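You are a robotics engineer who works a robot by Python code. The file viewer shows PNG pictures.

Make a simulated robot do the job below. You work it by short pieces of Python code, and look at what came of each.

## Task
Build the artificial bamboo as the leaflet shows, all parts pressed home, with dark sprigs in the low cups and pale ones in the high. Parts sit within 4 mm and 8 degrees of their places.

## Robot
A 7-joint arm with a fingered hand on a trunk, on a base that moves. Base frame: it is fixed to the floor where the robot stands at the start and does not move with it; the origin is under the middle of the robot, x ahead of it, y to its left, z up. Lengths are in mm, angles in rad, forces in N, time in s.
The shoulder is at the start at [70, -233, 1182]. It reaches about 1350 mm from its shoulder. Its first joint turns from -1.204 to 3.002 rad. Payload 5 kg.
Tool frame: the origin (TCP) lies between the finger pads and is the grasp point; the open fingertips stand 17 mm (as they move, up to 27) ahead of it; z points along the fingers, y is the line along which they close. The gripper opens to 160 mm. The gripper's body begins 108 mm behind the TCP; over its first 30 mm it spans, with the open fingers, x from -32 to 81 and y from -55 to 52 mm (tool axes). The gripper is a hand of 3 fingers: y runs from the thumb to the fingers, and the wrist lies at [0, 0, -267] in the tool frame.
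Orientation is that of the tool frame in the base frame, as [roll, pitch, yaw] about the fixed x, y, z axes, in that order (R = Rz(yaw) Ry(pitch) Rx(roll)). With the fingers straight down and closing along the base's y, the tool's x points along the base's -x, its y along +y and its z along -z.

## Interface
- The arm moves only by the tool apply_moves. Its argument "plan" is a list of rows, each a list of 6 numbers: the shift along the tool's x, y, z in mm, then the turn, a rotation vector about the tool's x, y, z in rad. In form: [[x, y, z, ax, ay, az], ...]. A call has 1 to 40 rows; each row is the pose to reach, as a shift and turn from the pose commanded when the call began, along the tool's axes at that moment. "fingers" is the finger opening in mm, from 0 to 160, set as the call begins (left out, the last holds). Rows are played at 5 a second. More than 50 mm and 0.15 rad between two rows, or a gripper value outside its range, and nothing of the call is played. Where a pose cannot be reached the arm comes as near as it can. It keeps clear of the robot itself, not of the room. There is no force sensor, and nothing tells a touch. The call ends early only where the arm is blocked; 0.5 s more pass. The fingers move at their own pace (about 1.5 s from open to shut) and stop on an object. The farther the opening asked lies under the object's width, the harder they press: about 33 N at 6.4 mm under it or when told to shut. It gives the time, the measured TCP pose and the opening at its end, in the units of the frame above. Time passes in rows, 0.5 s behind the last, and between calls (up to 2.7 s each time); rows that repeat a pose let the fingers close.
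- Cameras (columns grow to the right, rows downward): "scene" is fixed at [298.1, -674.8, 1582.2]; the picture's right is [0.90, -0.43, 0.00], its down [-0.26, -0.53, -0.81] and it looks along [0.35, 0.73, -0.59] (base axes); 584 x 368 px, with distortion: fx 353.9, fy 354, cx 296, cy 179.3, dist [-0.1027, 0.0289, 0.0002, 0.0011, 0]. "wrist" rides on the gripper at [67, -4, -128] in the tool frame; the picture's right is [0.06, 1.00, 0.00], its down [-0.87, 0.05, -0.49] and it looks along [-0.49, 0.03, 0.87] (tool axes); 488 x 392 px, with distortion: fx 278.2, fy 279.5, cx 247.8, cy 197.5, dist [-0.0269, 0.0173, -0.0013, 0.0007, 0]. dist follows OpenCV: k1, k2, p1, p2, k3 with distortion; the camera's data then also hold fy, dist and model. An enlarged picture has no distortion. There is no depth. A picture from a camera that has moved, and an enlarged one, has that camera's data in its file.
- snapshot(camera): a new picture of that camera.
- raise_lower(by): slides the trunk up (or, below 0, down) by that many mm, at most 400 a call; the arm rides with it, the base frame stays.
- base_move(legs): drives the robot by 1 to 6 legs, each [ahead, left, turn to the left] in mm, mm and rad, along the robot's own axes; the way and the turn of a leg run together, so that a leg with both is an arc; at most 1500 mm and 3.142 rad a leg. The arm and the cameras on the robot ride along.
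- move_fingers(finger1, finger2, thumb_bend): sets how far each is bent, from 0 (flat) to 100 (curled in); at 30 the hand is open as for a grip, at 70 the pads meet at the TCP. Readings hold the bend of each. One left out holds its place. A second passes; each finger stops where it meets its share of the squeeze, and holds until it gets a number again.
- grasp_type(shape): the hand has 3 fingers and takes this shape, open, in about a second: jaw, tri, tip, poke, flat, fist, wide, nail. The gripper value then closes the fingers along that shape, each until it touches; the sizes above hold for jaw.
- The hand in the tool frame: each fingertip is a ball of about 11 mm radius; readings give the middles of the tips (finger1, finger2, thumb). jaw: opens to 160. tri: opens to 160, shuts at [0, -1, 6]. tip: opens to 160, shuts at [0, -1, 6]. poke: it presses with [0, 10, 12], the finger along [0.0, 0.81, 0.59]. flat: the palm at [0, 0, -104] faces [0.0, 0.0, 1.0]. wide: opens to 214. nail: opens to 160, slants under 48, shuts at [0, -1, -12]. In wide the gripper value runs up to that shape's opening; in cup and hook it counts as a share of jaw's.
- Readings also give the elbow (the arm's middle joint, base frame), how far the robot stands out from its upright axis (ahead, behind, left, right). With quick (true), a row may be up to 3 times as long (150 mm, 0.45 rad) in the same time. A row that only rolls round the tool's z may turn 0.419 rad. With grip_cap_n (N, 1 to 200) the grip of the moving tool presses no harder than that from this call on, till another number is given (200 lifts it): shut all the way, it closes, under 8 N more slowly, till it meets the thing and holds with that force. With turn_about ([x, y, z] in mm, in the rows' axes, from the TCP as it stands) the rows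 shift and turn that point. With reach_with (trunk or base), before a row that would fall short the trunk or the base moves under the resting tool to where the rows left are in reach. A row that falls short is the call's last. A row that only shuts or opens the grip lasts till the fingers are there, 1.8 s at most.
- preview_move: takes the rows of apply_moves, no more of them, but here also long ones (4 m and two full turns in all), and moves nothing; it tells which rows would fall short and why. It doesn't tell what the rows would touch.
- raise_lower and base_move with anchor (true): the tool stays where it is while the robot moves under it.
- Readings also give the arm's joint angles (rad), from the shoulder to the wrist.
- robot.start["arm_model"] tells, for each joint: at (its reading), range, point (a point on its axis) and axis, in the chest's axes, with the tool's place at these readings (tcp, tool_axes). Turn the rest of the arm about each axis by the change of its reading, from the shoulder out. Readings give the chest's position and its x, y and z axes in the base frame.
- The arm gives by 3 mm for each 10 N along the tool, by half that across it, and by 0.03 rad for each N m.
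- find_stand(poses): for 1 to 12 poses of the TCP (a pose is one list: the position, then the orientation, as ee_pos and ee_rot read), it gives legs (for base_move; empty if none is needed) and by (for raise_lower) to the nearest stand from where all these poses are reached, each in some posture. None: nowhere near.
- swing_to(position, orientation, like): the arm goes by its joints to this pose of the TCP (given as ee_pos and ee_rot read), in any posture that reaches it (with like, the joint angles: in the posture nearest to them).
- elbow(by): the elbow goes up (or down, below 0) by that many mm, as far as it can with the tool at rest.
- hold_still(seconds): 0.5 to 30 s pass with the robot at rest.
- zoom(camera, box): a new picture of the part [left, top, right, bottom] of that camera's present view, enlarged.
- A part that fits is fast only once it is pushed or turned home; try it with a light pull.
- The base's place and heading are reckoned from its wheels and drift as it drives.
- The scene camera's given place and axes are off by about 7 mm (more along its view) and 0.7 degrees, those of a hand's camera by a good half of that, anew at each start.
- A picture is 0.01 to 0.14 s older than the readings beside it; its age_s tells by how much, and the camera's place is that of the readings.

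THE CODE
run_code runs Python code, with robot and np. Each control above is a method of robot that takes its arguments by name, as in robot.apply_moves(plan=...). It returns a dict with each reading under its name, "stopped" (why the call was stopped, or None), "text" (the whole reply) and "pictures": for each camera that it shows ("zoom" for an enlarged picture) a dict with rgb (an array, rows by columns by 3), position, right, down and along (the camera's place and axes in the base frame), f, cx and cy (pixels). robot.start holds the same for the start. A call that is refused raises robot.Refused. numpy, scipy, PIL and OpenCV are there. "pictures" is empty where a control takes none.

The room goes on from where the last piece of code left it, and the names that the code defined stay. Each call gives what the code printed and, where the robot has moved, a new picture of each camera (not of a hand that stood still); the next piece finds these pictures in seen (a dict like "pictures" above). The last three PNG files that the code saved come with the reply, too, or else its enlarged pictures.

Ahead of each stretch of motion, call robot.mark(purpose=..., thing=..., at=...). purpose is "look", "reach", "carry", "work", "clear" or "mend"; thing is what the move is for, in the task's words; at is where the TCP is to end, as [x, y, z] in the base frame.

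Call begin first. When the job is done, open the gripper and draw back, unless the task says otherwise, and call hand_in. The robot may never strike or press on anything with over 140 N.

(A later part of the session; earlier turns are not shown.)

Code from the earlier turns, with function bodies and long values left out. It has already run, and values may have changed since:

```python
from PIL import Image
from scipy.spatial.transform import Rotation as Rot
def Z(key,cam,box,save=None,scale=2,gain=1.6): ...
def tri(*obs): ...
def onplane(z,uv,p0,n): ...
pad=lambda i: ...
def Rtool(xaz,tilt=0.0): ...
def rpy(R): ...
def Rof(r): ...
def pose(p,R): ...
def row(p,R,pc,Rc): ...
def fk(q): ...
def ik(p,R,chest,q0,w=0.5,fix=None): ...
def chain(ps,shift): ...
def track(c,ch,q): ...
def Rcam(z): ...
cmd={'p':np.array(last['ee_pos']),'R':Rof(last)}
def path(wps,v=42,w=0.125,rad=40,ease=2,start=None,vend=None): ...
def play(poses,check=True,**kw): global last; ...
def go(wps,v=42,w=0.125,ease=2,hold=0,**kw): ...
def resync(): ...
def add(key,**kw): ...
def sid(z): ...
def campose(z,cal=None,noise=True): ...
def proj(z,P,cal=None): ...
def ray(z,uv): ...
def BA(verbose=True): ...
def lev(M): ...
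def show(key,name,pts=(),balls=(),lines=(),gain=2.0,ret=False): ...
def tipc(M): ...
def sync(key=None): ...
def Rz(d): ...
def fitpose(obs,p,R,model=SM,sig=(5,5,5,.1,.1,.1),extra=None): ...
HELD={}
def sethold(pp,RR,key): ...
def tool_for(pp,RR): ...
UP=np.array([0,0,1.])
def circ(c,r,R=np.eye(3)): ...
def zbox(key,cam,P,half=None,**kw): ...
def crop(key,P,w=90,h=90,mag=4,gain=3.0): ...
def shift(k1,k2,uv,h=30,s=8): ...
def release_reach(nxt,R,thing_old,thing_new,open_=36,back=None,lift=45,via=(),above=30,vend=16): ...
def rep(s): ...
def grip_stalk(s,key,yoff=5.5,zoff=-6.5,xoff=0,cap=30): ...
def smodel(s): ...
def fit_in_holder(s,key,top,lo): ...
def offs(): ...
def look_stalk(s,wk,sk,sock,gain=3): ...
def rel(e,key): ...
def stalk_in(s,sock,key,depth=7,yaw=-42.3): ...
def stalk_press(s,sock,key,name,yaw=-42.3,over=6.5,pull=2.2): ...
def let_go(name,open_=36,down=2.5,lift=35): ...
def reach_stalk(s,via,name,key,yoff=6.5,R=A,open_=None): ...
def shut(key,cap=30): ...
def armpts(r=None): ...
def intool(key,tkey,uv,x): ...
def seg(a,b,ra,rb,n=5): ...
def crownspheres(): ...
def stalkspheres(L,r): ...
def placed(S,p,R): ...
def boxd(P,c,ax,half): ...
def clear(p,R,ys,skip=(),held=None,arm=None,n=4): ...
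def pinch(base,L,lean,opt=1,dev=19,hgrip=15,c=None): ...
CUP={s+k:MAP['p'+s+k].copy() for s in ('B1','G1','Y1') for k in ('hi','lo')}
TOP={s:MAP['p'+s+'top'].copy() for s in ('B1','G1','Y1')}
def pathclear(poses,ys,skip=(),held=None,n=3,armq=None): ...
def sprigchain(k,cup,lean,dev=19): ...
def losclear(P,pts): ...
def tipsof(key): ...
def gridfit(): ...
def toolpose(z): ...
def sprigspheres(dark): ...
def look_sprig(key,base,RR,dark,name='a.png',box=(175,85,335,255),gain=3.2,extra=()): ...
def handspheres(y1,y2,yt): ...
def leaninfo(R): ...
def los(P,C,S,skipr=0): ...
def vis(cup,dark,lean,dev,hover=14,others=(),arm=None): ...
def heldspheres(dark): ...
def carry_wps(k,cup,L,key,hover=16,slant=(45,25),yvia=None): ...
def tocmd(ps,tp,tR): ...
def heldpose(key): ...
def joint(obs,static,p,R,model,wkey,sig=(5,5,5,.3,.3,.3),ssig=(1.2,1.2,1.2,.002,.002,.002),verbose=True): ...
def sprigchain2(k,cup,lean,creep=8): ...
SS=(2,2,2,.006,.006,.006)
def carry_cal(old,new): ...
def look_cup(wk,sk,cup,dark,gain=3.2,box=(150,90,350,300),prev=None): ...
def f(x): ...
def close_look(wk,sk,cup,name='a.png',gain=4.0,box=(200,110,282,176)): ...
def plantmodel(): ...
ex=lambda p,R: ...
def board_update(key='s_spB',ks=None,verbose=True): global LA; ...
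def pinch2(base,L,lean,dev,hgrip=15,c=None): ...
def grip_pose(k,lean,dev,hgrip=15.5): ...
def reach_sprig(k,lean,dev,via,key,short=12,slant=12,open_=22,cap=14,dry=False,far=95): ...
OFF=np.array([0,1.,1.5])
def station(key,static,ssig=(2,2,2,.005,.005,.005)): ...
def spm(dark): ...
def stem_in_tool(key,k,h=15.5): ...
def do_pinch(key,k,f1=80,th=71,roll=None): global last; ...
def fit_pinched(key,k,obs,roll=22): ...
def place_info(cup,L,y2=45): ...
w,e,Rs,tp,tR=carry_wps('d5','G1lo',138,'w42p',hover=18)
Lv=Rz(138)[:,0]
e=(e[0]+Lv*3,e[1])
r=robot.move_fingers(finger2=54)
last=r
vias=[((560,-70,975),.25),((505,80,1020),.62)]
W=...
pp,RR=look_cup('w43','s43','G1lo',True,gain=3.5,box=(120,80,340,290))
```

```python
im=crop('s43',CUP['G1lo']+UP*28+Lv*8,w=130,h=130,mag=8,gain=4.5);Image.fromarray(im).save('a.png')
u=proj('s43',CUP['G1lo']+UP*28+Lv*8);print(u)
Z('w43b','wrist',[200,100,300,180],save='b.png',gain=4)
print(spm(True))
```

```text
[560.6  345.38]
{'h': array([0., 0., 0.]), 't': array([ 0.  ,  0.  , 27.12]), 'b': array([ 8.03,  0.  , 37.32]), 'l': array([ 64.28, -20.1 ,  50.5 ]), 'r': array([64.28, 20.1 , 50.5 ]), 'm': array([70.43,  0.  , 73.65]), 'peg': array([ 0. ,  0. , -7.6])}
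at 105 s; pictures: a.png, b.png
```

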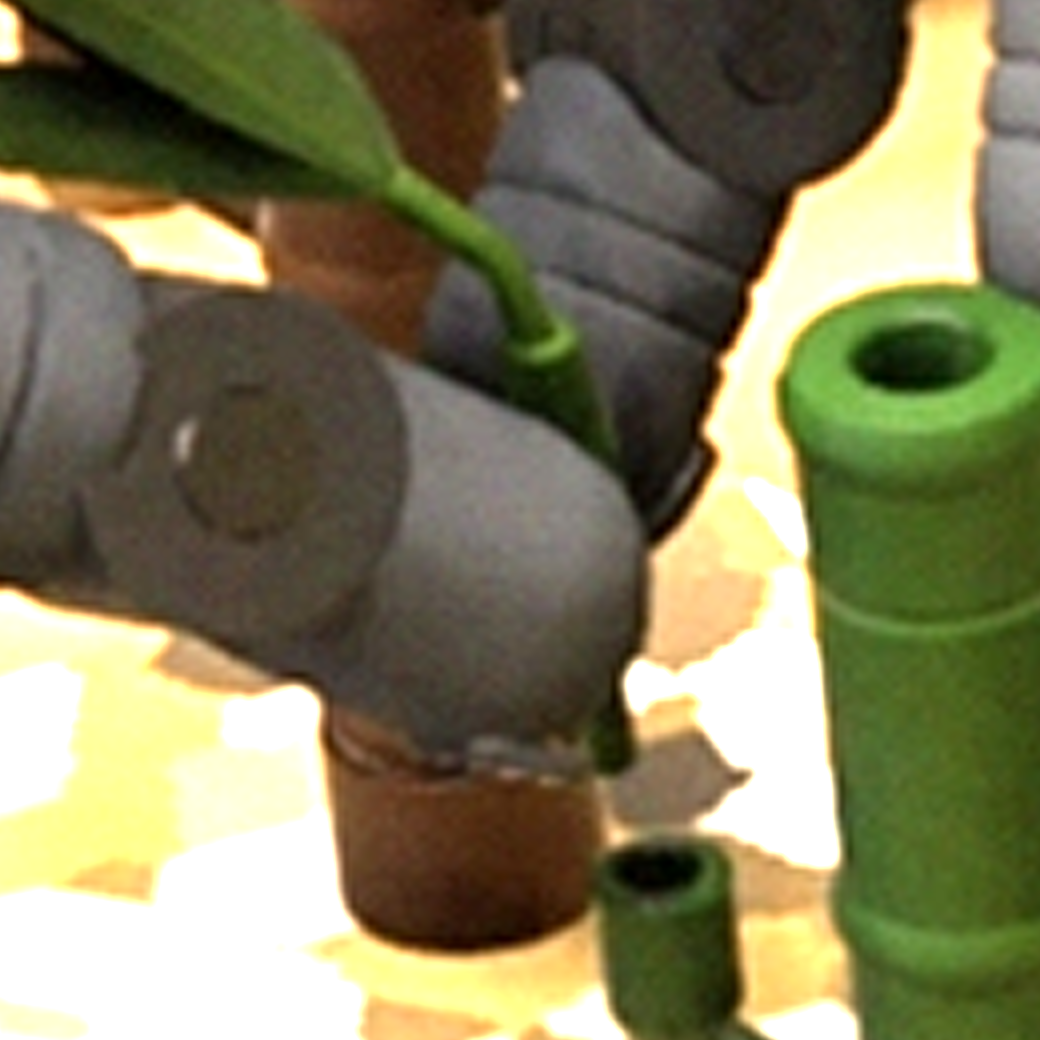

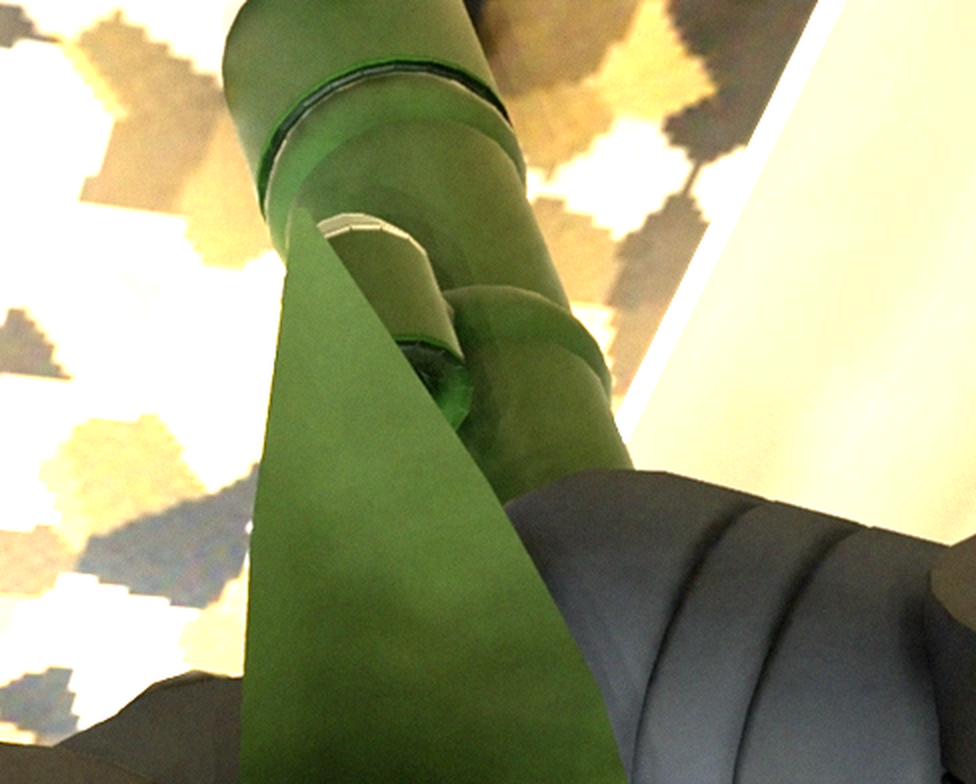

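```python
def cs(key,P,X,Y,w,h,mag): 
    u=proj(key,P);return np.array([u[0]+(X-w*mag/2)/mag*2,u[1]+(Y-h*mag/2)/mag*2])
P0=CUP['G1lo']+UP*28+Lv*8
c=lambda X,Y:cs('s43',P0,X,Y,130,130,8)
print(TOP)
for k,n,P in (('w43','G1top',TOP['G1']),('w43b','cup',CUP['G1lo']),('s43','G1top',TOP['G1']),('s43','cup',CUP['G1lo']),('w43','Y1top',TOP['Y1']),('s43','Y1top',TOP['Y1']),('s43','B1top',TOP['B1'])): print(k,n,proj(k,P))
print(c(922,352),c(662,868))
print(tri(('s43',c(922,352)),('w43',(657,521))))
print(tri(('s43',c(662,868)),('w43b',(395,400))))
print(SS)
```

```text
{'B1': array([559.17, 384.36, 979.45]), 'G1': array([564.63, 268.89, 965.63]), 'Y1': array([570.43, 153.92, 960.52]), 'G2': array([ 564.63,  268.89, 1051.69]), 'G3': array([ 564.63,  268.89, 1127.92]), 'Y2': array([ 570.43,  153.92, 1039.14])}
w43 G1top [660.07 529.92]
w43b cup [388.53 392.79]
s43 G1top [660.79 303.91]
s43 cup [596.83 434.22]
w43 Y1top [452.43 787.65]
s43 Y1top [834.44 536.03]
s43 B1top [507.07  74.42]
[661.1  303.38] [596.1  432.38]
(array([564.55, 269.69, 964.84]), array([0.57, 0.57]))
(array([547.35, 285.05, 918.96]), array([0.18, 0.18]))
(2, 2, 2, 0.006, 0.006, 0.006)
at 105 s; pictures: none, as the robot has not moved
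```

```python
CUP['G1lo']=np.array([547.3,285.0,918.8])
station('w43',[('w43',np.array([564.6,269.3,965.5]),(657,521)),('w43b',CUP['G1lo'],(395,400),5)],ssig=(1.2,1.2,1.2,.002,.002,.002))
tp,tR=toolpose('w43');ft=np.array(last['fingertips']);pin=tp+tR@((ft[0]+ft[2])/2);ax=tR@(ft[0]-ft[2]);ax/=np.linalg.norm(ax);print(pin,ax)
obs=[('w43','l',(491,155),3),('w43','r',(48,411),3),('w43','m',(183,523),4),('s43','peg',c(614,762),1),('s43','t',c(543,343),1),('s43','b',c(395,185),2.5)]
def ex(p,R):
    d=pin-p;d=d-R[:,2]*(d@R[:,2]);return np.array([d@ax/1.0,d@np.cross(ax,R[:,2])/1.5])
pp0,RR0=heldpose('w43')
pp,RR=fitpose(obs,pp0,RR0,spm(True),sig=(5,5,5,.3,.3,.4))
print('peg-cup',pp+RR@[0,0,-7.6]-CUP['G1lo'],ex(pp,RR))
pp,RR=fitpose(obs,pp0,RR0,spm(True),sig=(5,5,5,.3,.3,.4),extra=ex)
print('peg-cup',pp+RR@[0,0,-7.6]-CUP['G1lo'],'grip h',(pin-pp)@RR[:,2],'ax.stem',ax@RR[:,2])
sethold(pp,RR,'w43');print(HELD)
place_info('G1lo',138,y2=36)
```

```text
cam [-0.8   1.19  1.79] [-0.01  0.01  0.01] [0.9, 0.9, -1.1, -1.1]
[541.52 286.52 952.65] [0.59 0.8  0.11]
fit [543.91 284.62 936.76] tilt [-2.43 -0.06] yaw 140.1 sd [0.24 0.76 0.46] [0.53 0.26 0.42] res [-2.1  2.   0.7 -1.   1.7 -1.5 -1.2 -1.  -0.6 -1.   1.4  1.6]
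peg-cup [-3.07 -0.37 10.37] [ 0.52 -1.67]
fit [543.94 284.93 936.61] tilt [-2.39 -0.24] yaw 140.2 sd [0.23 0.65 0.4 ] [0.48 0.26 0.38] res [-2.1  1.8  0.8 -1.1  1.6 -1.3 -1.4 -1.1 -0.6 -0.9  1.5  1.6  0.3 -1.6]
peg-cup [-3.04 -0.04 10.21] grip h 16.119443265950764 ax.stem 0.08192041692424862
{'p': array([11.47, -4.35, 17.39]), 'R': array([[ 0.75, -0.55, -0.37],
       [-0.5 , -0.84,  0.22],
       [-0.43,  0.03, -0.9 ]])}
G1lo (26, 135) [ 2.55  0.12 -2.01  1.93 -1.37  0.54  2.9 ] 0.0 [(3.1, 'f2', 'G1'), (4.8, 'th', 'G1'), (7.8, 'f1', 'G1'), (36.2, 'f1', 'B1'), (41.1, 'cam', 'd6')]
at 105 s; pictures: none, as the robot has not moved
```

```python
e=tool_for(CUP['G1lo']+UP*9.6,Rz(138))
pc,Rc=rel(e,'w43');print(pc-cmd['p'])
go([(pc,Rc,5)],w=.03,ease=1)
```

```text
[ 4.08  0.12 -8.22]
t 106.3 n 3 ee [546.4, 279.9, 947.4] err [-1.   0.3  1. ] [ 0.02 -0.28  0.26] gap 9.0 tips [[15.4, 7.4, 2.0], [-13.5, 42.8, 5.4], [0.4, -11.3, 5.0]] q [ 2.63  0.09 -2.07  1.94 -1.29  0.59  2.91] stop None
at 106 s; pictures: scene, wrist
```

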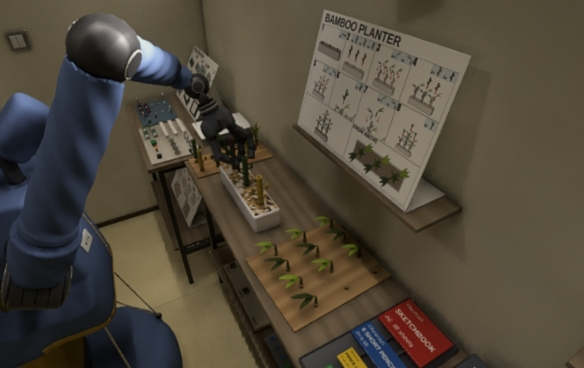

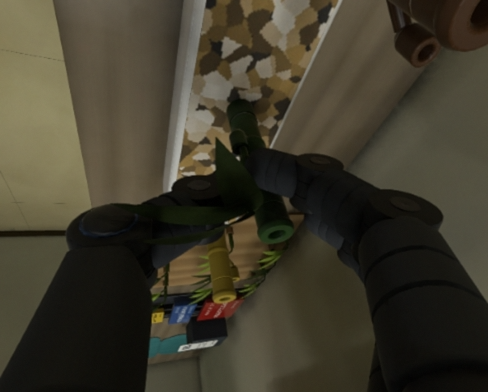

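```python
Z('w44','wrist',[120,80,340,290]);zbox('s44','scene',CUP['G1lo']+UP*20);Z('w44b','wrist',[200,100,300,180]);carry_cal('w43','w44')
pp,RR=heldpose('w44');print(pp+RR@[0,0,-7.6]-CUP['G1lo'],np.degrees(RR[:2,2]))
P0=CUP['G1lo']+UP*20+Lv*6
Image.fromarray(crop('s44',P0,w=130,h=130,mag=8,gain=4.5)).save('a.png')
show('w44','b.png',pts=[pp+RR@v for v in spm(True).values()]+[TOP['G1']],gain=3.5)
show('w44b','c.png',pts=[pp+RR@[0,0,-7.6]],lines=[circ(CUP['G1lo'],4.8,np.eye(3))],gain=4)
print(proj('s44',pp+RR@[0,0,-7.6]),proj('s44',CUP['G1lo']),proj('s44',P0))
```

```text
[-2.5  -0.22  1.79] [-0.03  0.1 ]
[587.61 432.04] [596.56 434.79] [569.82 371.38]
at 106 s; pictures: a.png, b.png, c.png
```

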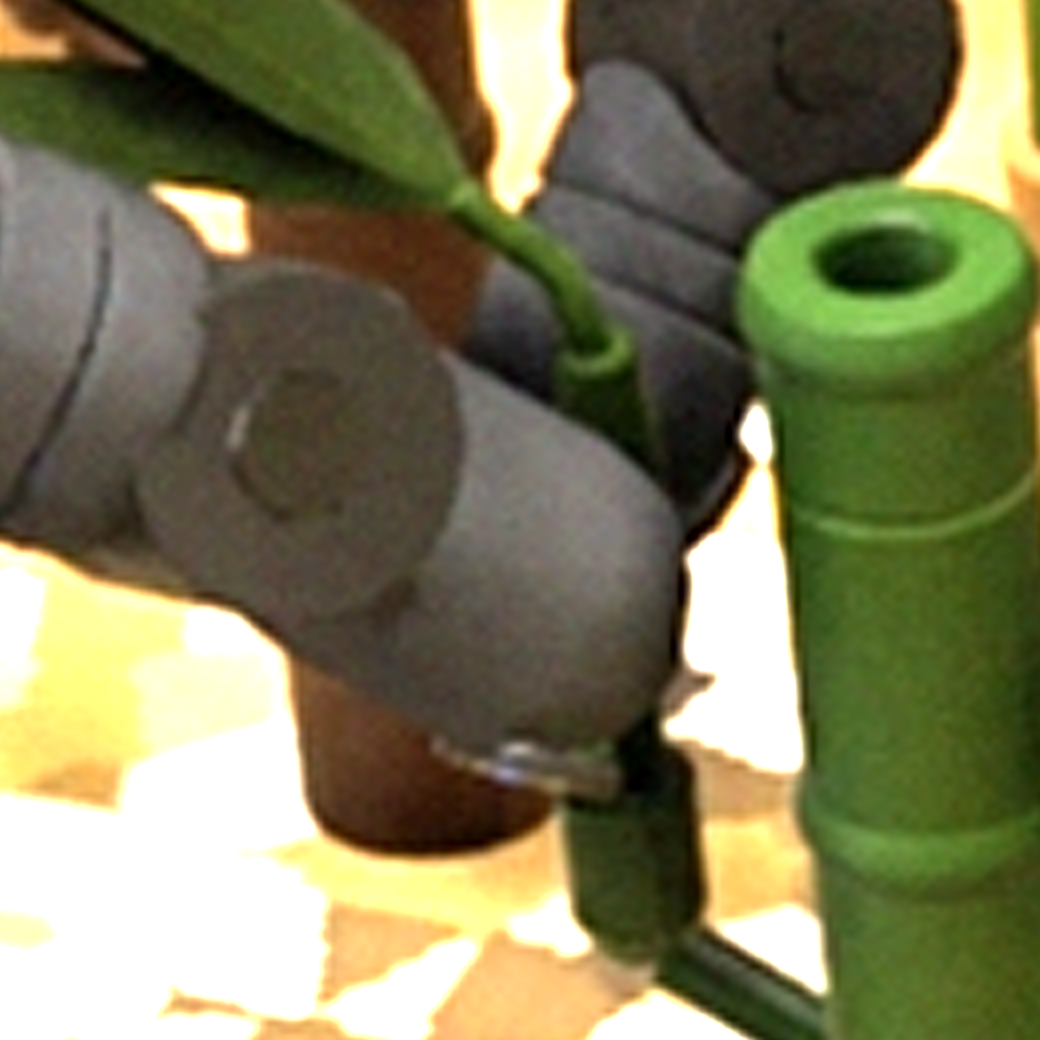

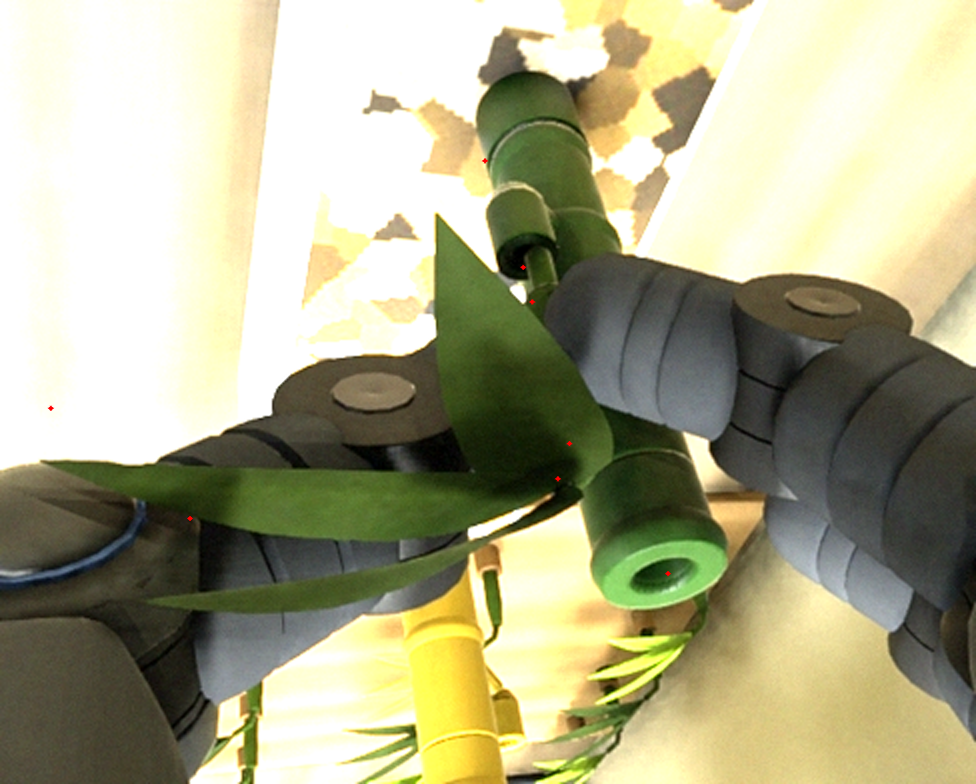

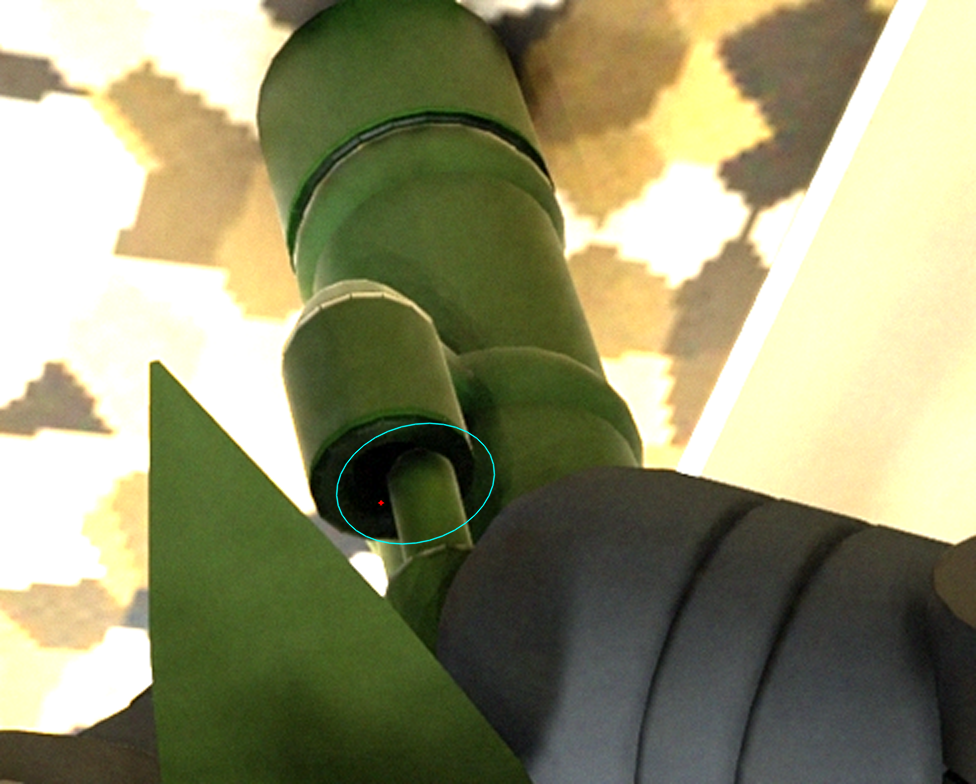

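```python
c=lambda X,Y:cs('s44',P0,X,Y,130,130,8)
station('w44',[('w44',np.array([564.6,269.3,965.5]),(660,566)),('w44b',CUP['G1lo'],(392,477),2)],ssig=(1.5,1.5,1.5,.002,.002,.002))
tp,tR=toolpose('w44');ft=np.array(last['fingertips']);pin=tp+tR@((ft[0]+ft[2])/2);ax=tR@(ft[0]-ft[2]);ax/=np.linalg.norm(ax);print(pin,ax)
obs=[('w44','l',(437,213),3),('w44','r',(40,461),3),('w44','m',(143,601),4),('w44b','peg',(424,476),3),('s44','t',c(594,352),1),('s44','b',c(462,200),2.5)]
pp,RR=fitpose(obs,pp,RR,spm(True),sig=(5,5,5,.3,.3,.4))
print('peg-cup',pp+RR@[0,0,-7.6]-CUP['G1lo'],ex(pp,RR),'grip h',(pin-pp)@RR[:,2],'ax.stem',ax@RR[:,2])
u=proj('s44',pp+RR@[0,0,-7.6]);print((u-proj('s44',P0))*4+520,(proj('s44',CUP['G1lo'])-proj('s44',P0))*4+520)
sethold(pp,RR,'w44');print(HELD)
print(shift('s43','s44',(661,304),14,6),shift('s43','s44',(507,76),14,6))
place_info('G1lo',138,y2=42)
```

```text
cam [0.4  1.29 2.4 ] [ 0.01 -0.05 -0.  ] [-0.4, 0.9, 0.3, -0.4]
[544.78 286.65 943.2 ] [0.57 0.82 0.05]
fit [548.26 285.94 927.56] tilt [-0.43 -3.05] yaw 142.6 sd [0.16 0.21 0.19] [0.24 0.23 0.31] res [-1.8  2.7  2.8 -2.   0.4 -1.5 -1.5 -0.3 -0.6 -2.8  0.4  0.3]
peg-cup [1.02 1.34 1.17] [-0.64 -2.43] grip h 15.613218572025444 ax.stem 0.00041877711172744333
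[633.25 746.51] [626.99 773.66]
{'p': array([12.45, -2.31, 18.88]), 'R': array([[ 0.69, -0.59, -0.42],
       [-0.56, -0.8 ,  0.2 ],
       [-0.45,  0.1 , -0.89]])}
None (array([1.05, 1.5 ]), 0.88)
G1lo (28, 125) [ 2.55  0.06 -2.02  1.89 -1.43  0.59  2.91] 0.0 [(5.7, 'f2', 'G1'), (7.2, 'th', 'G1'), (7.9, 'f1', 'G1'), (30.0, 'cam', 'd6'), (35.7, 'f1', 'B1')]
at 106 s; pictures: none, as the robot has not moved
```

```python
e=tool_for(CUP['G1lo']+UP*9.0,Rz(138.5))
pc,Rc=rel(e,'w44');print(pc-cmd['p'])
go([(pc,Rc,3)],w=.045,ease=1)
def look2(wk,sk,cup,dark,prev,box=(120,80,340,290),bb=(200,100,300,180),g=3.5):
    Z(wk,'wrist',list(box));zbox(sk,'scene',CUP[cup]+UP*20);Z(wk+'b','wrist',list(bb));carry_cal(prev,wk)
    pp,RR=heldpose(wk);print('pred peg-cup',pp+RR@[0,0,-7.6]-CUP[cup],np.degrees(RR[:2,2]))
    global P0,c
    P0=CUP[cup]+UP*20+RR[:,0]*6;c=lambda X,Y:cs(sk,P0,X,Y,130,130,8)
    Image.fromarray(crop(sk,P0,w=130,h=130,mag=8,gain=4.5)).save('a.png')
    show(wk,'b.png',pts=[pp+RR@v for v in spm(dark).values()],gain=g)
    show(wk+'b','c.png',pts=[pp+RR@[0,0,-7.6],CUP[cup]],gain=g+.7)
    f=lambda P:((proj(sk,P)-proj(sk,P0))*4+520).round()
    print('scene crop: cup',f(CUP[cup]),{n:f(pp+RR@v).tolist() for n,v in spm(dark).items() if n in('peg','h','t','b')})
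    print('wrist',{n:proj(wk,pp+RR@v).round().tolist() for n,v in spm(dark).items()},'close: peg',proj(wk+'b',pp+RR@[0,0,-7.6]).round(),'cup',proj(wk+'b',CUP[cup]).round())
    return pp,RR
pp,RR=look2('w45','s45','G1lo',True,'w44')
```

```text
[-1.05  0.33  0.48]
t 107.7 n 4 ee [547.6, 281.3, 947.7] err [1.2 1.3 0.8] [ 0.01 -0.1   0.01] gap 9.2 tips [[15.4, 7.4, 2.0], [-13.5, 42.8, 5.4], [-0.1, -9.9, 5.2]] q [ 2.64  0.03 -2.09  1.89 -1.33  0.64  2.92] stop None
pred peg-cup [3.21 1.17 1.57] [ 0.03 -0.11]
scene crop: cup [627. 773.] {'h': [654.0, 644.0], 't': [618.0, 315.0], 'b': [496.0, 171.0], 'peg': [664.0, 735.0]}
wrist {'h': [546.0, 292.0], 't': [579.0, 439.0], 'b': [563.0, 479.0], 'l': [432.0, 221.0], 'r': [48.0, 455.0], 'm': [145.0, 595.0], 'peg': [538.0, 256.0]} close: peg [419. 475.] cup [359. 465.]
at 108 s; pictures: scene, wrist, a.png, b.png, c.png
```

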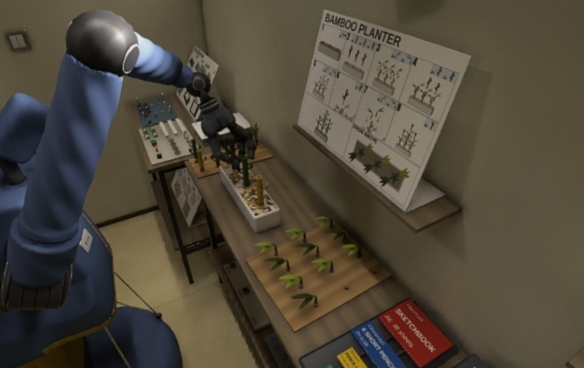

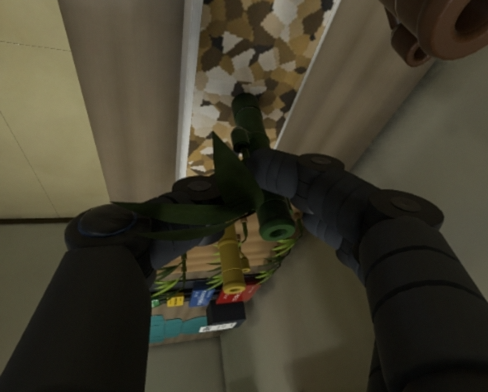

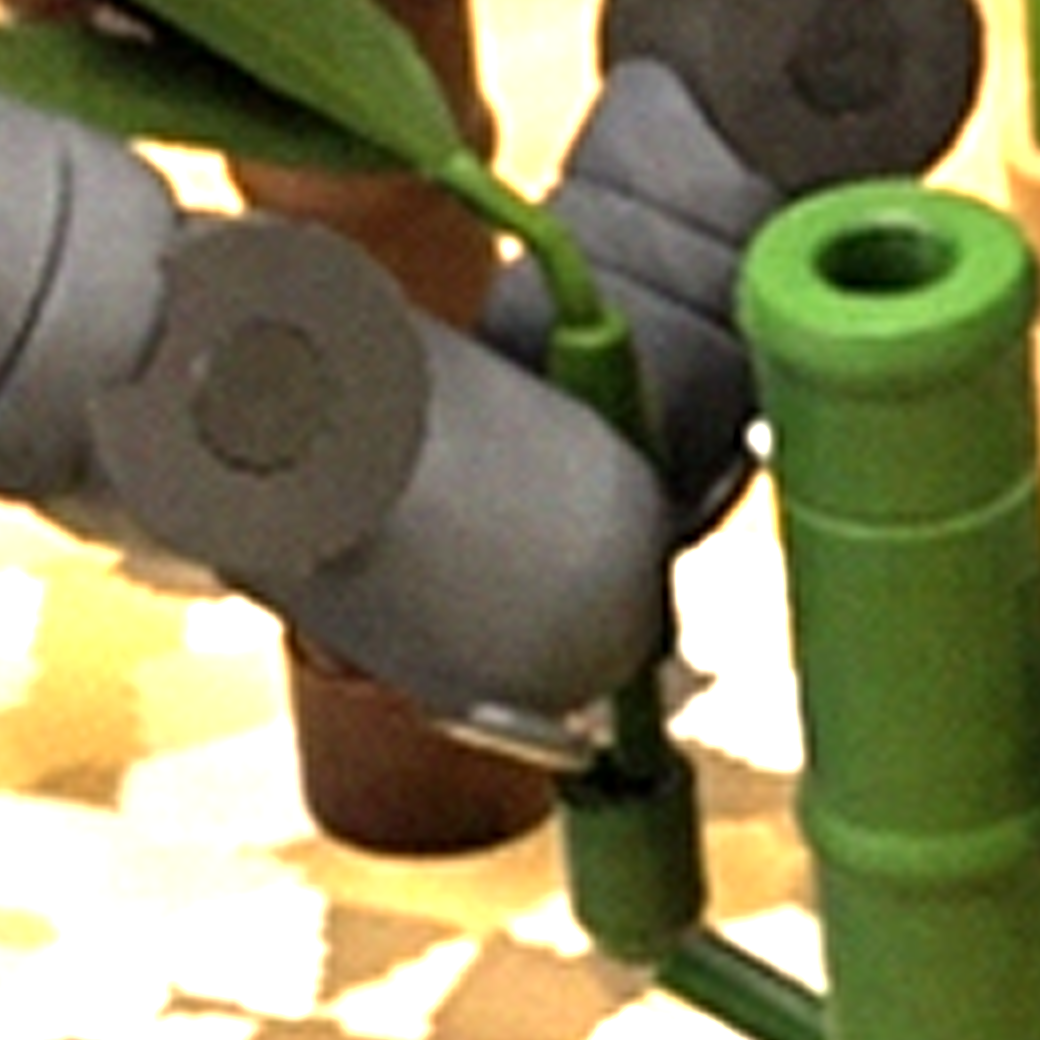

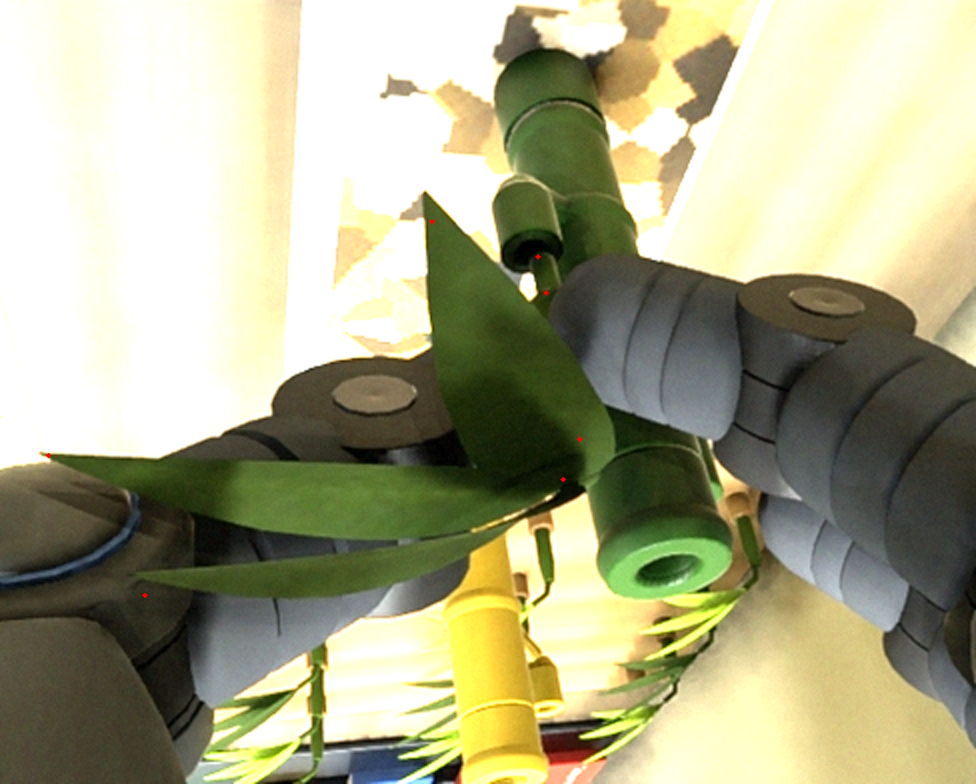

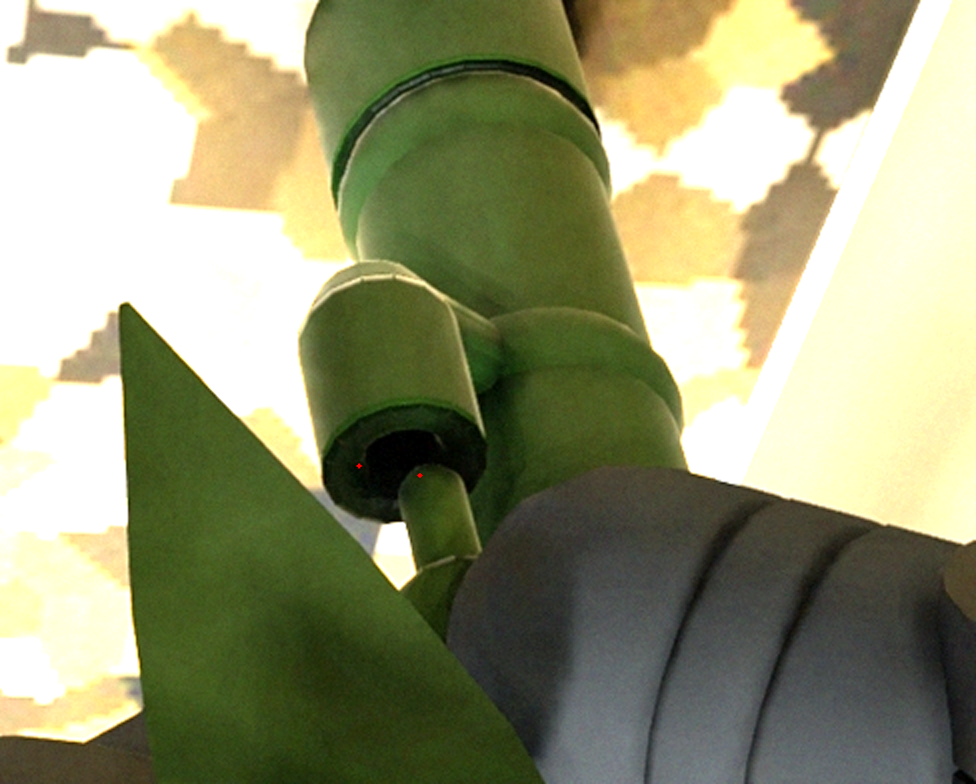

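```python
def pegcup(wk,sk,wp,wc,sp,sc_):
    a,ra=tri((wk,wp),(sk,sp));b,rb=tri((wk,wc),(sk,sc_));print('peg',a,ra,'cup',b,rb,'d',a-b);return a-b
d=pegcup('w45b','s45',(433,490),(404,461),c(640,762),c(628,775))
print(ray('w45b',(404,461))[1],ray('s45',c(628,775))[1])
station('w45',[('w45',np.array([564.6,269.3,965.5]),(666,566)),('w45b',CUP['G1lo'],(404,461),2)],ssig=(1.5,1.5,1.5,.002,.002,.002))
obs=[('w45','l',(424,191),4),('w45','r',(45,454),4),('w45','m',(133,575),4),('w45b','peg',(433,490),2),('s45','t',c(590,325),1),('s45','peg',c(640,762),1),('s45','b',c(455,168),2.5)]
pp,RR=fitpose(obs,pp,RR,spm(True),sig=(5,5,5,.3,.3,.4));print('peg-cup',pp+RR@[0,0,-7.6]-CUP['G1lo'])
sethold(pp,RR,'w45')
```

```text
peg [549.95 285.3  919.99] [1.74 1.74] cup [548.71 285.88 918.55] [1.24 1.24] d [ 1.25 -0.58  1.44]
[ 0.3  -0.65 -0.69] [ 0.21  0.8  -0.55]
cam [-1.45 -0.75  0.9 ] [-0.02  0.01 -0.02] [-0.0, 0.2, -0.0, -0.1]
fit [548.77 284.81 928.06] tilt [0.14 2.09] yaw 139.6 sd [0.11 0.15 0.14] [0.27 0.26 0.37] res [-0.   0.6 -0.6 -0.7 -0.1 -0.4 -1.6 -0.5  1.5 -0.7  1.8 -2.5  1.6  1.1]
peg-cup [ 1.45 -0.47  1.67]
at 108 s; pictures: none, as the robot has not moved
```

```python
p0=cmd['p'].copy();R0=cmd['R']
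dxy=np.array([-1.4,.5,0])
play([(p0+dxy,R0),(p0+dxy-UP*.5,R0),(p0+dxy-UP*2.8,R0),(p0+dxy-UP*5.5,R0)])
pp,RR=look2('w46','s46','G1lo',True,'w45')
print(shift('s45','s46',(661,304),12,6))
```

```text
t 108.8 n 4 ee [544.0, 281.5, 943.1] err [-1.   1.   1.7] [ 0.01 -0.1   0.01] gap 9.2 tips [[15.4, 7.4, 2.0], [-13.5, 42.8, 5.4], [-0.1, -9.9, 5.2]] q [ 2.63  0.03 -2.09  1.9  -1.33  0.64  2.93] stop None
pred peg-cup [-1.15 -0.01 -4.32] [0.11 2.19]
scene crop: cup [628. 771.] {'h': [607.0, 734.0], 't': [566.0, 398.0], 'b': [441.0, 256.0], 'peg': [618.0, 826.0]}
wrist {'h': [551.0, 297.0], 't': [587.0, 440.0], 'b': [571.0, 479.0], 'l': [424.0, 193.0], 'r': [43.0, 451.0], 'm': [132.0, 573.0], 'peg': [541.0, 262.0]} close: peg [430. 489.] cup [461. 544.]
(array([2.81, 0.15]), 0.92)
at 109 s; pictures: scene, wrist, a.png, b.png, c.png
```

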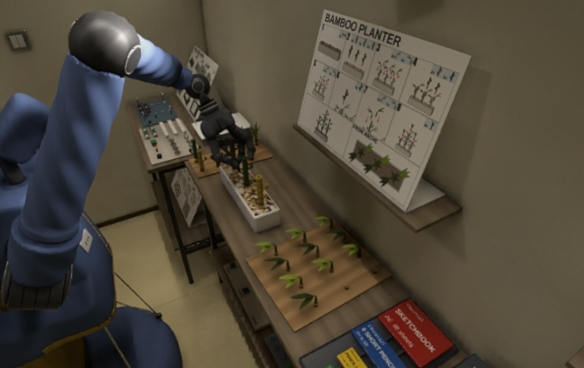

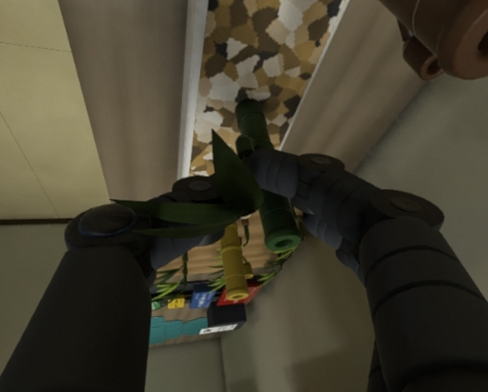

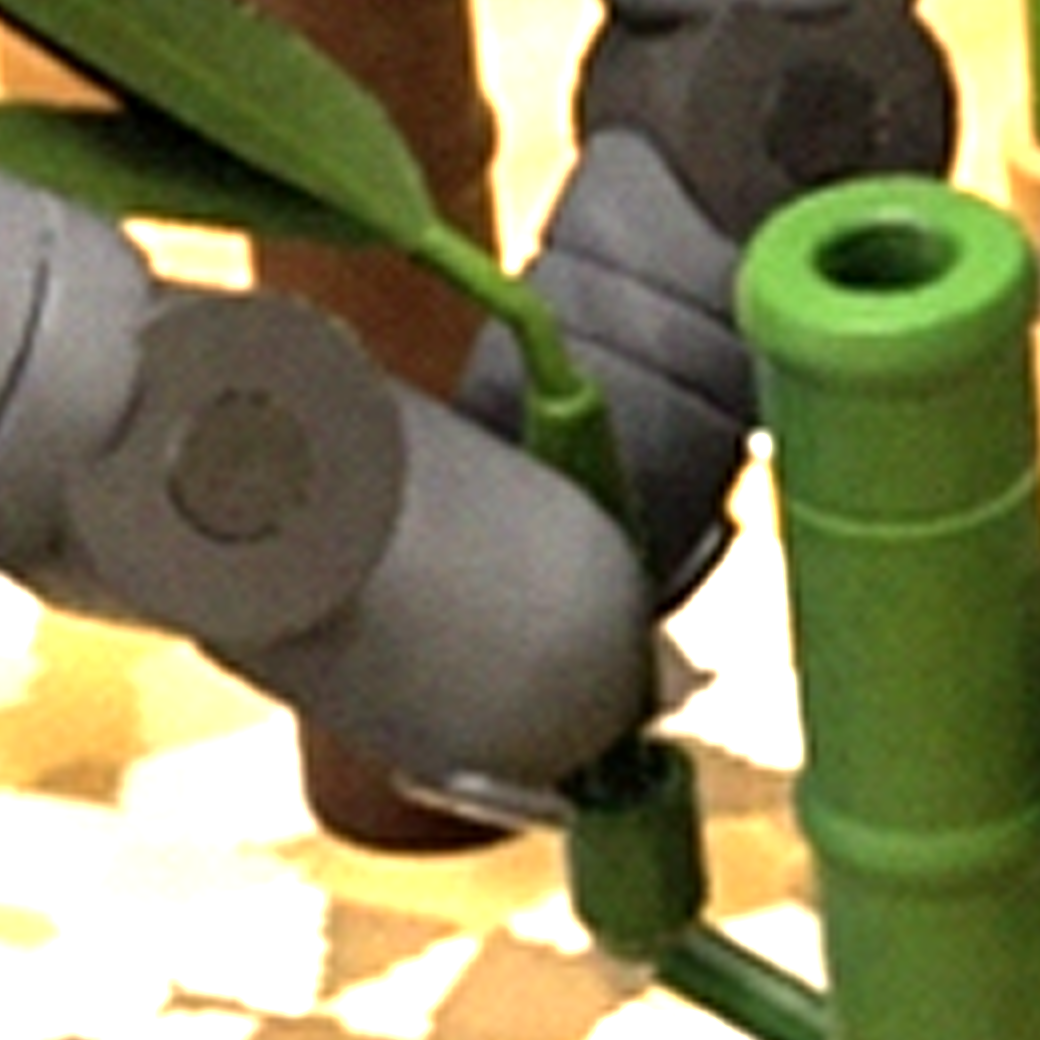

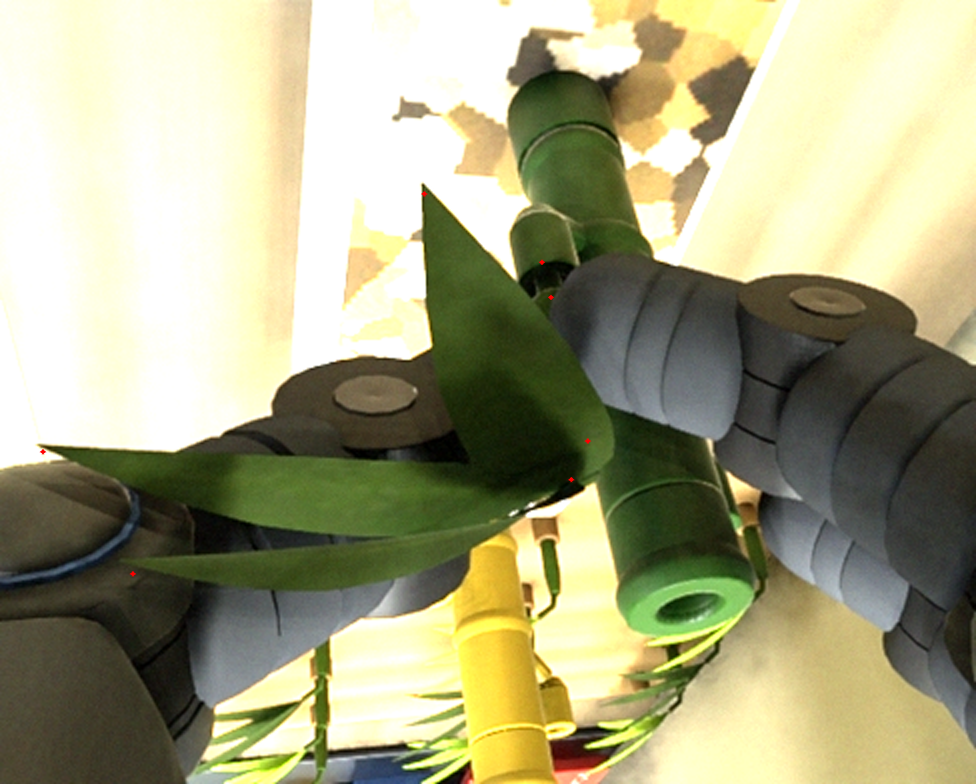

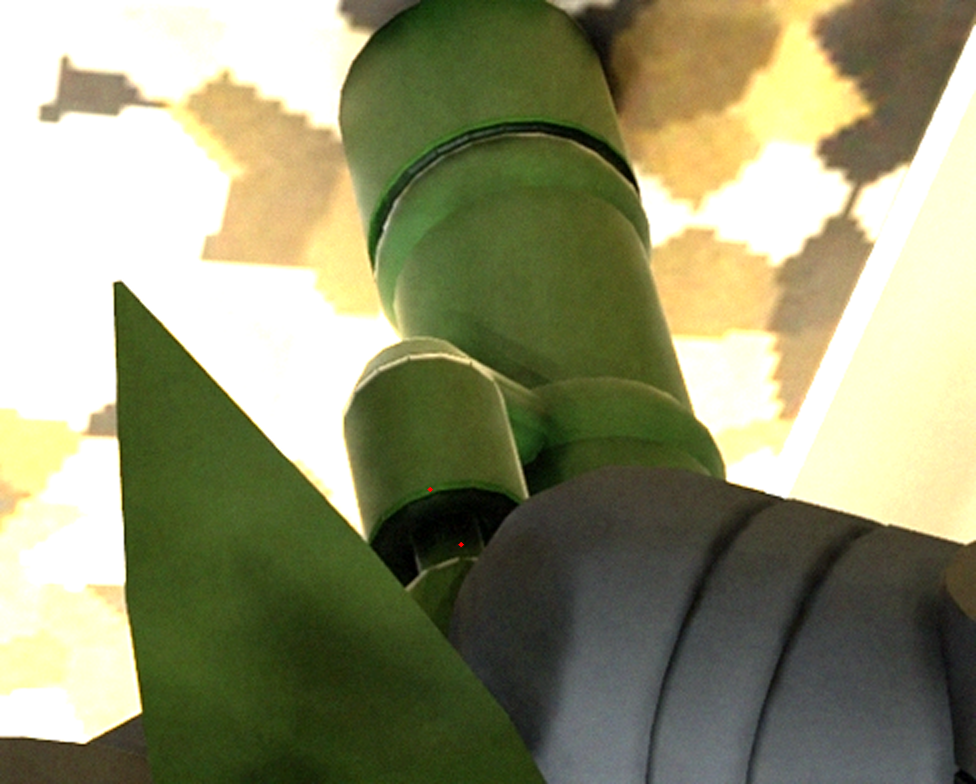

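```python
station('w46',[('w46',np.array([564.6,269.3,965.5]),(686,603)),('w46b',CUP['G1lo'],(448,545),3)],ssig=(1.5,1.5,1.5,.002,.002,.002))
obs=[('w46','l',(422,183),4),('w46','r',(39,444),4),('w46','m',(124,562),4),('s46','t',c(561,400),1),('s46','b',c(426,240),2.5)]
pp,RR=fitpose(obs,pp,RR,spm(True),sig=(5,5,5,.3,.3,.4),extra=lambda p,R:((p+R@[0,0,-5.5]-CUP['G1lo'])[:2])/.5);print('base-cup',pp-CUP['G1lo'])
sethold(pp,RR,'w46')
g=pp+RR[:,2]*16-CUP['G1lo'];print('grip offset',g)
```

```text
cam [-0.95 -0.35  1.22] [-0.   -0.02 -0.02] [-0.4, 0.5, 0.3, -0.3]
fit [546.34 285.41 922.2 ] tilt [-0.31  2.29] yaw 139.1 sd [0.28 0.44 0.34] [0.38 0.38 0.4 ] res [-0.3  0.8 -0.6 -0.6  0.2 -0.4  0.9 -1.1  1.3  1.4 -1.9  0.4]
base-cup [-0.96  0.41  3.4 ]
grip offset [-1.04  1.05 19.39]
at 109 s; pictures: none, as the robot has not moved
```

```python
robot.mark(purpose='work',thing='dark sprig',at=list(cmd['p']+OFF+[1,-1,-4.8]))
p0=cmd['p'].copy();R0=cmd['R'];dxy=np.array([1.2,-1.1,0])
play([(p0+dxy*.7-UP*1.8,R0),(p0+dxy-UP*3.5,R0),(p0+dxy-UP*4.8,R0)])
pp,RR=look2('w47','s47','G1lo',True,'w46')
```

```text
t 109.8 n 3 ee [546.7, 281.2, 937.7] err [0.5 1.8 1.1] [ 0.01 -0.1   0.01] gap 9.1 tips [[15.4, 7.4, 2.0], [-13.5, 42.8, 5.4], [-0.1, -9.9, 5.2]] q [ 2.62  0.04 -2.09  1.91 -1.33  0.63  2.94] stop None
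pred peg-cup [-0.01 -0.99 -8.82] [-0.32  2.21]
scene crop: cup [627. 771.] {'h': [631.0, 791.0], 't': [588.0, 457.0], 'b': [463.0, 316.0], 'peg': [643.0, 882.0]}
wrist {'h': [547.0, 297.0], 't': [583.0, 440.0], 'b': [566.0, 478.0], 'l': [421.0, 186.0], 'r': [37.0, 441.0], 'm': [125.0, 560.0], 'peg': [539.0, 262.0]} close: peg [423. 490.] cup [453. 589.]
at 110 s; pictures: scene, wrist, a.png, b.png, c.png
```

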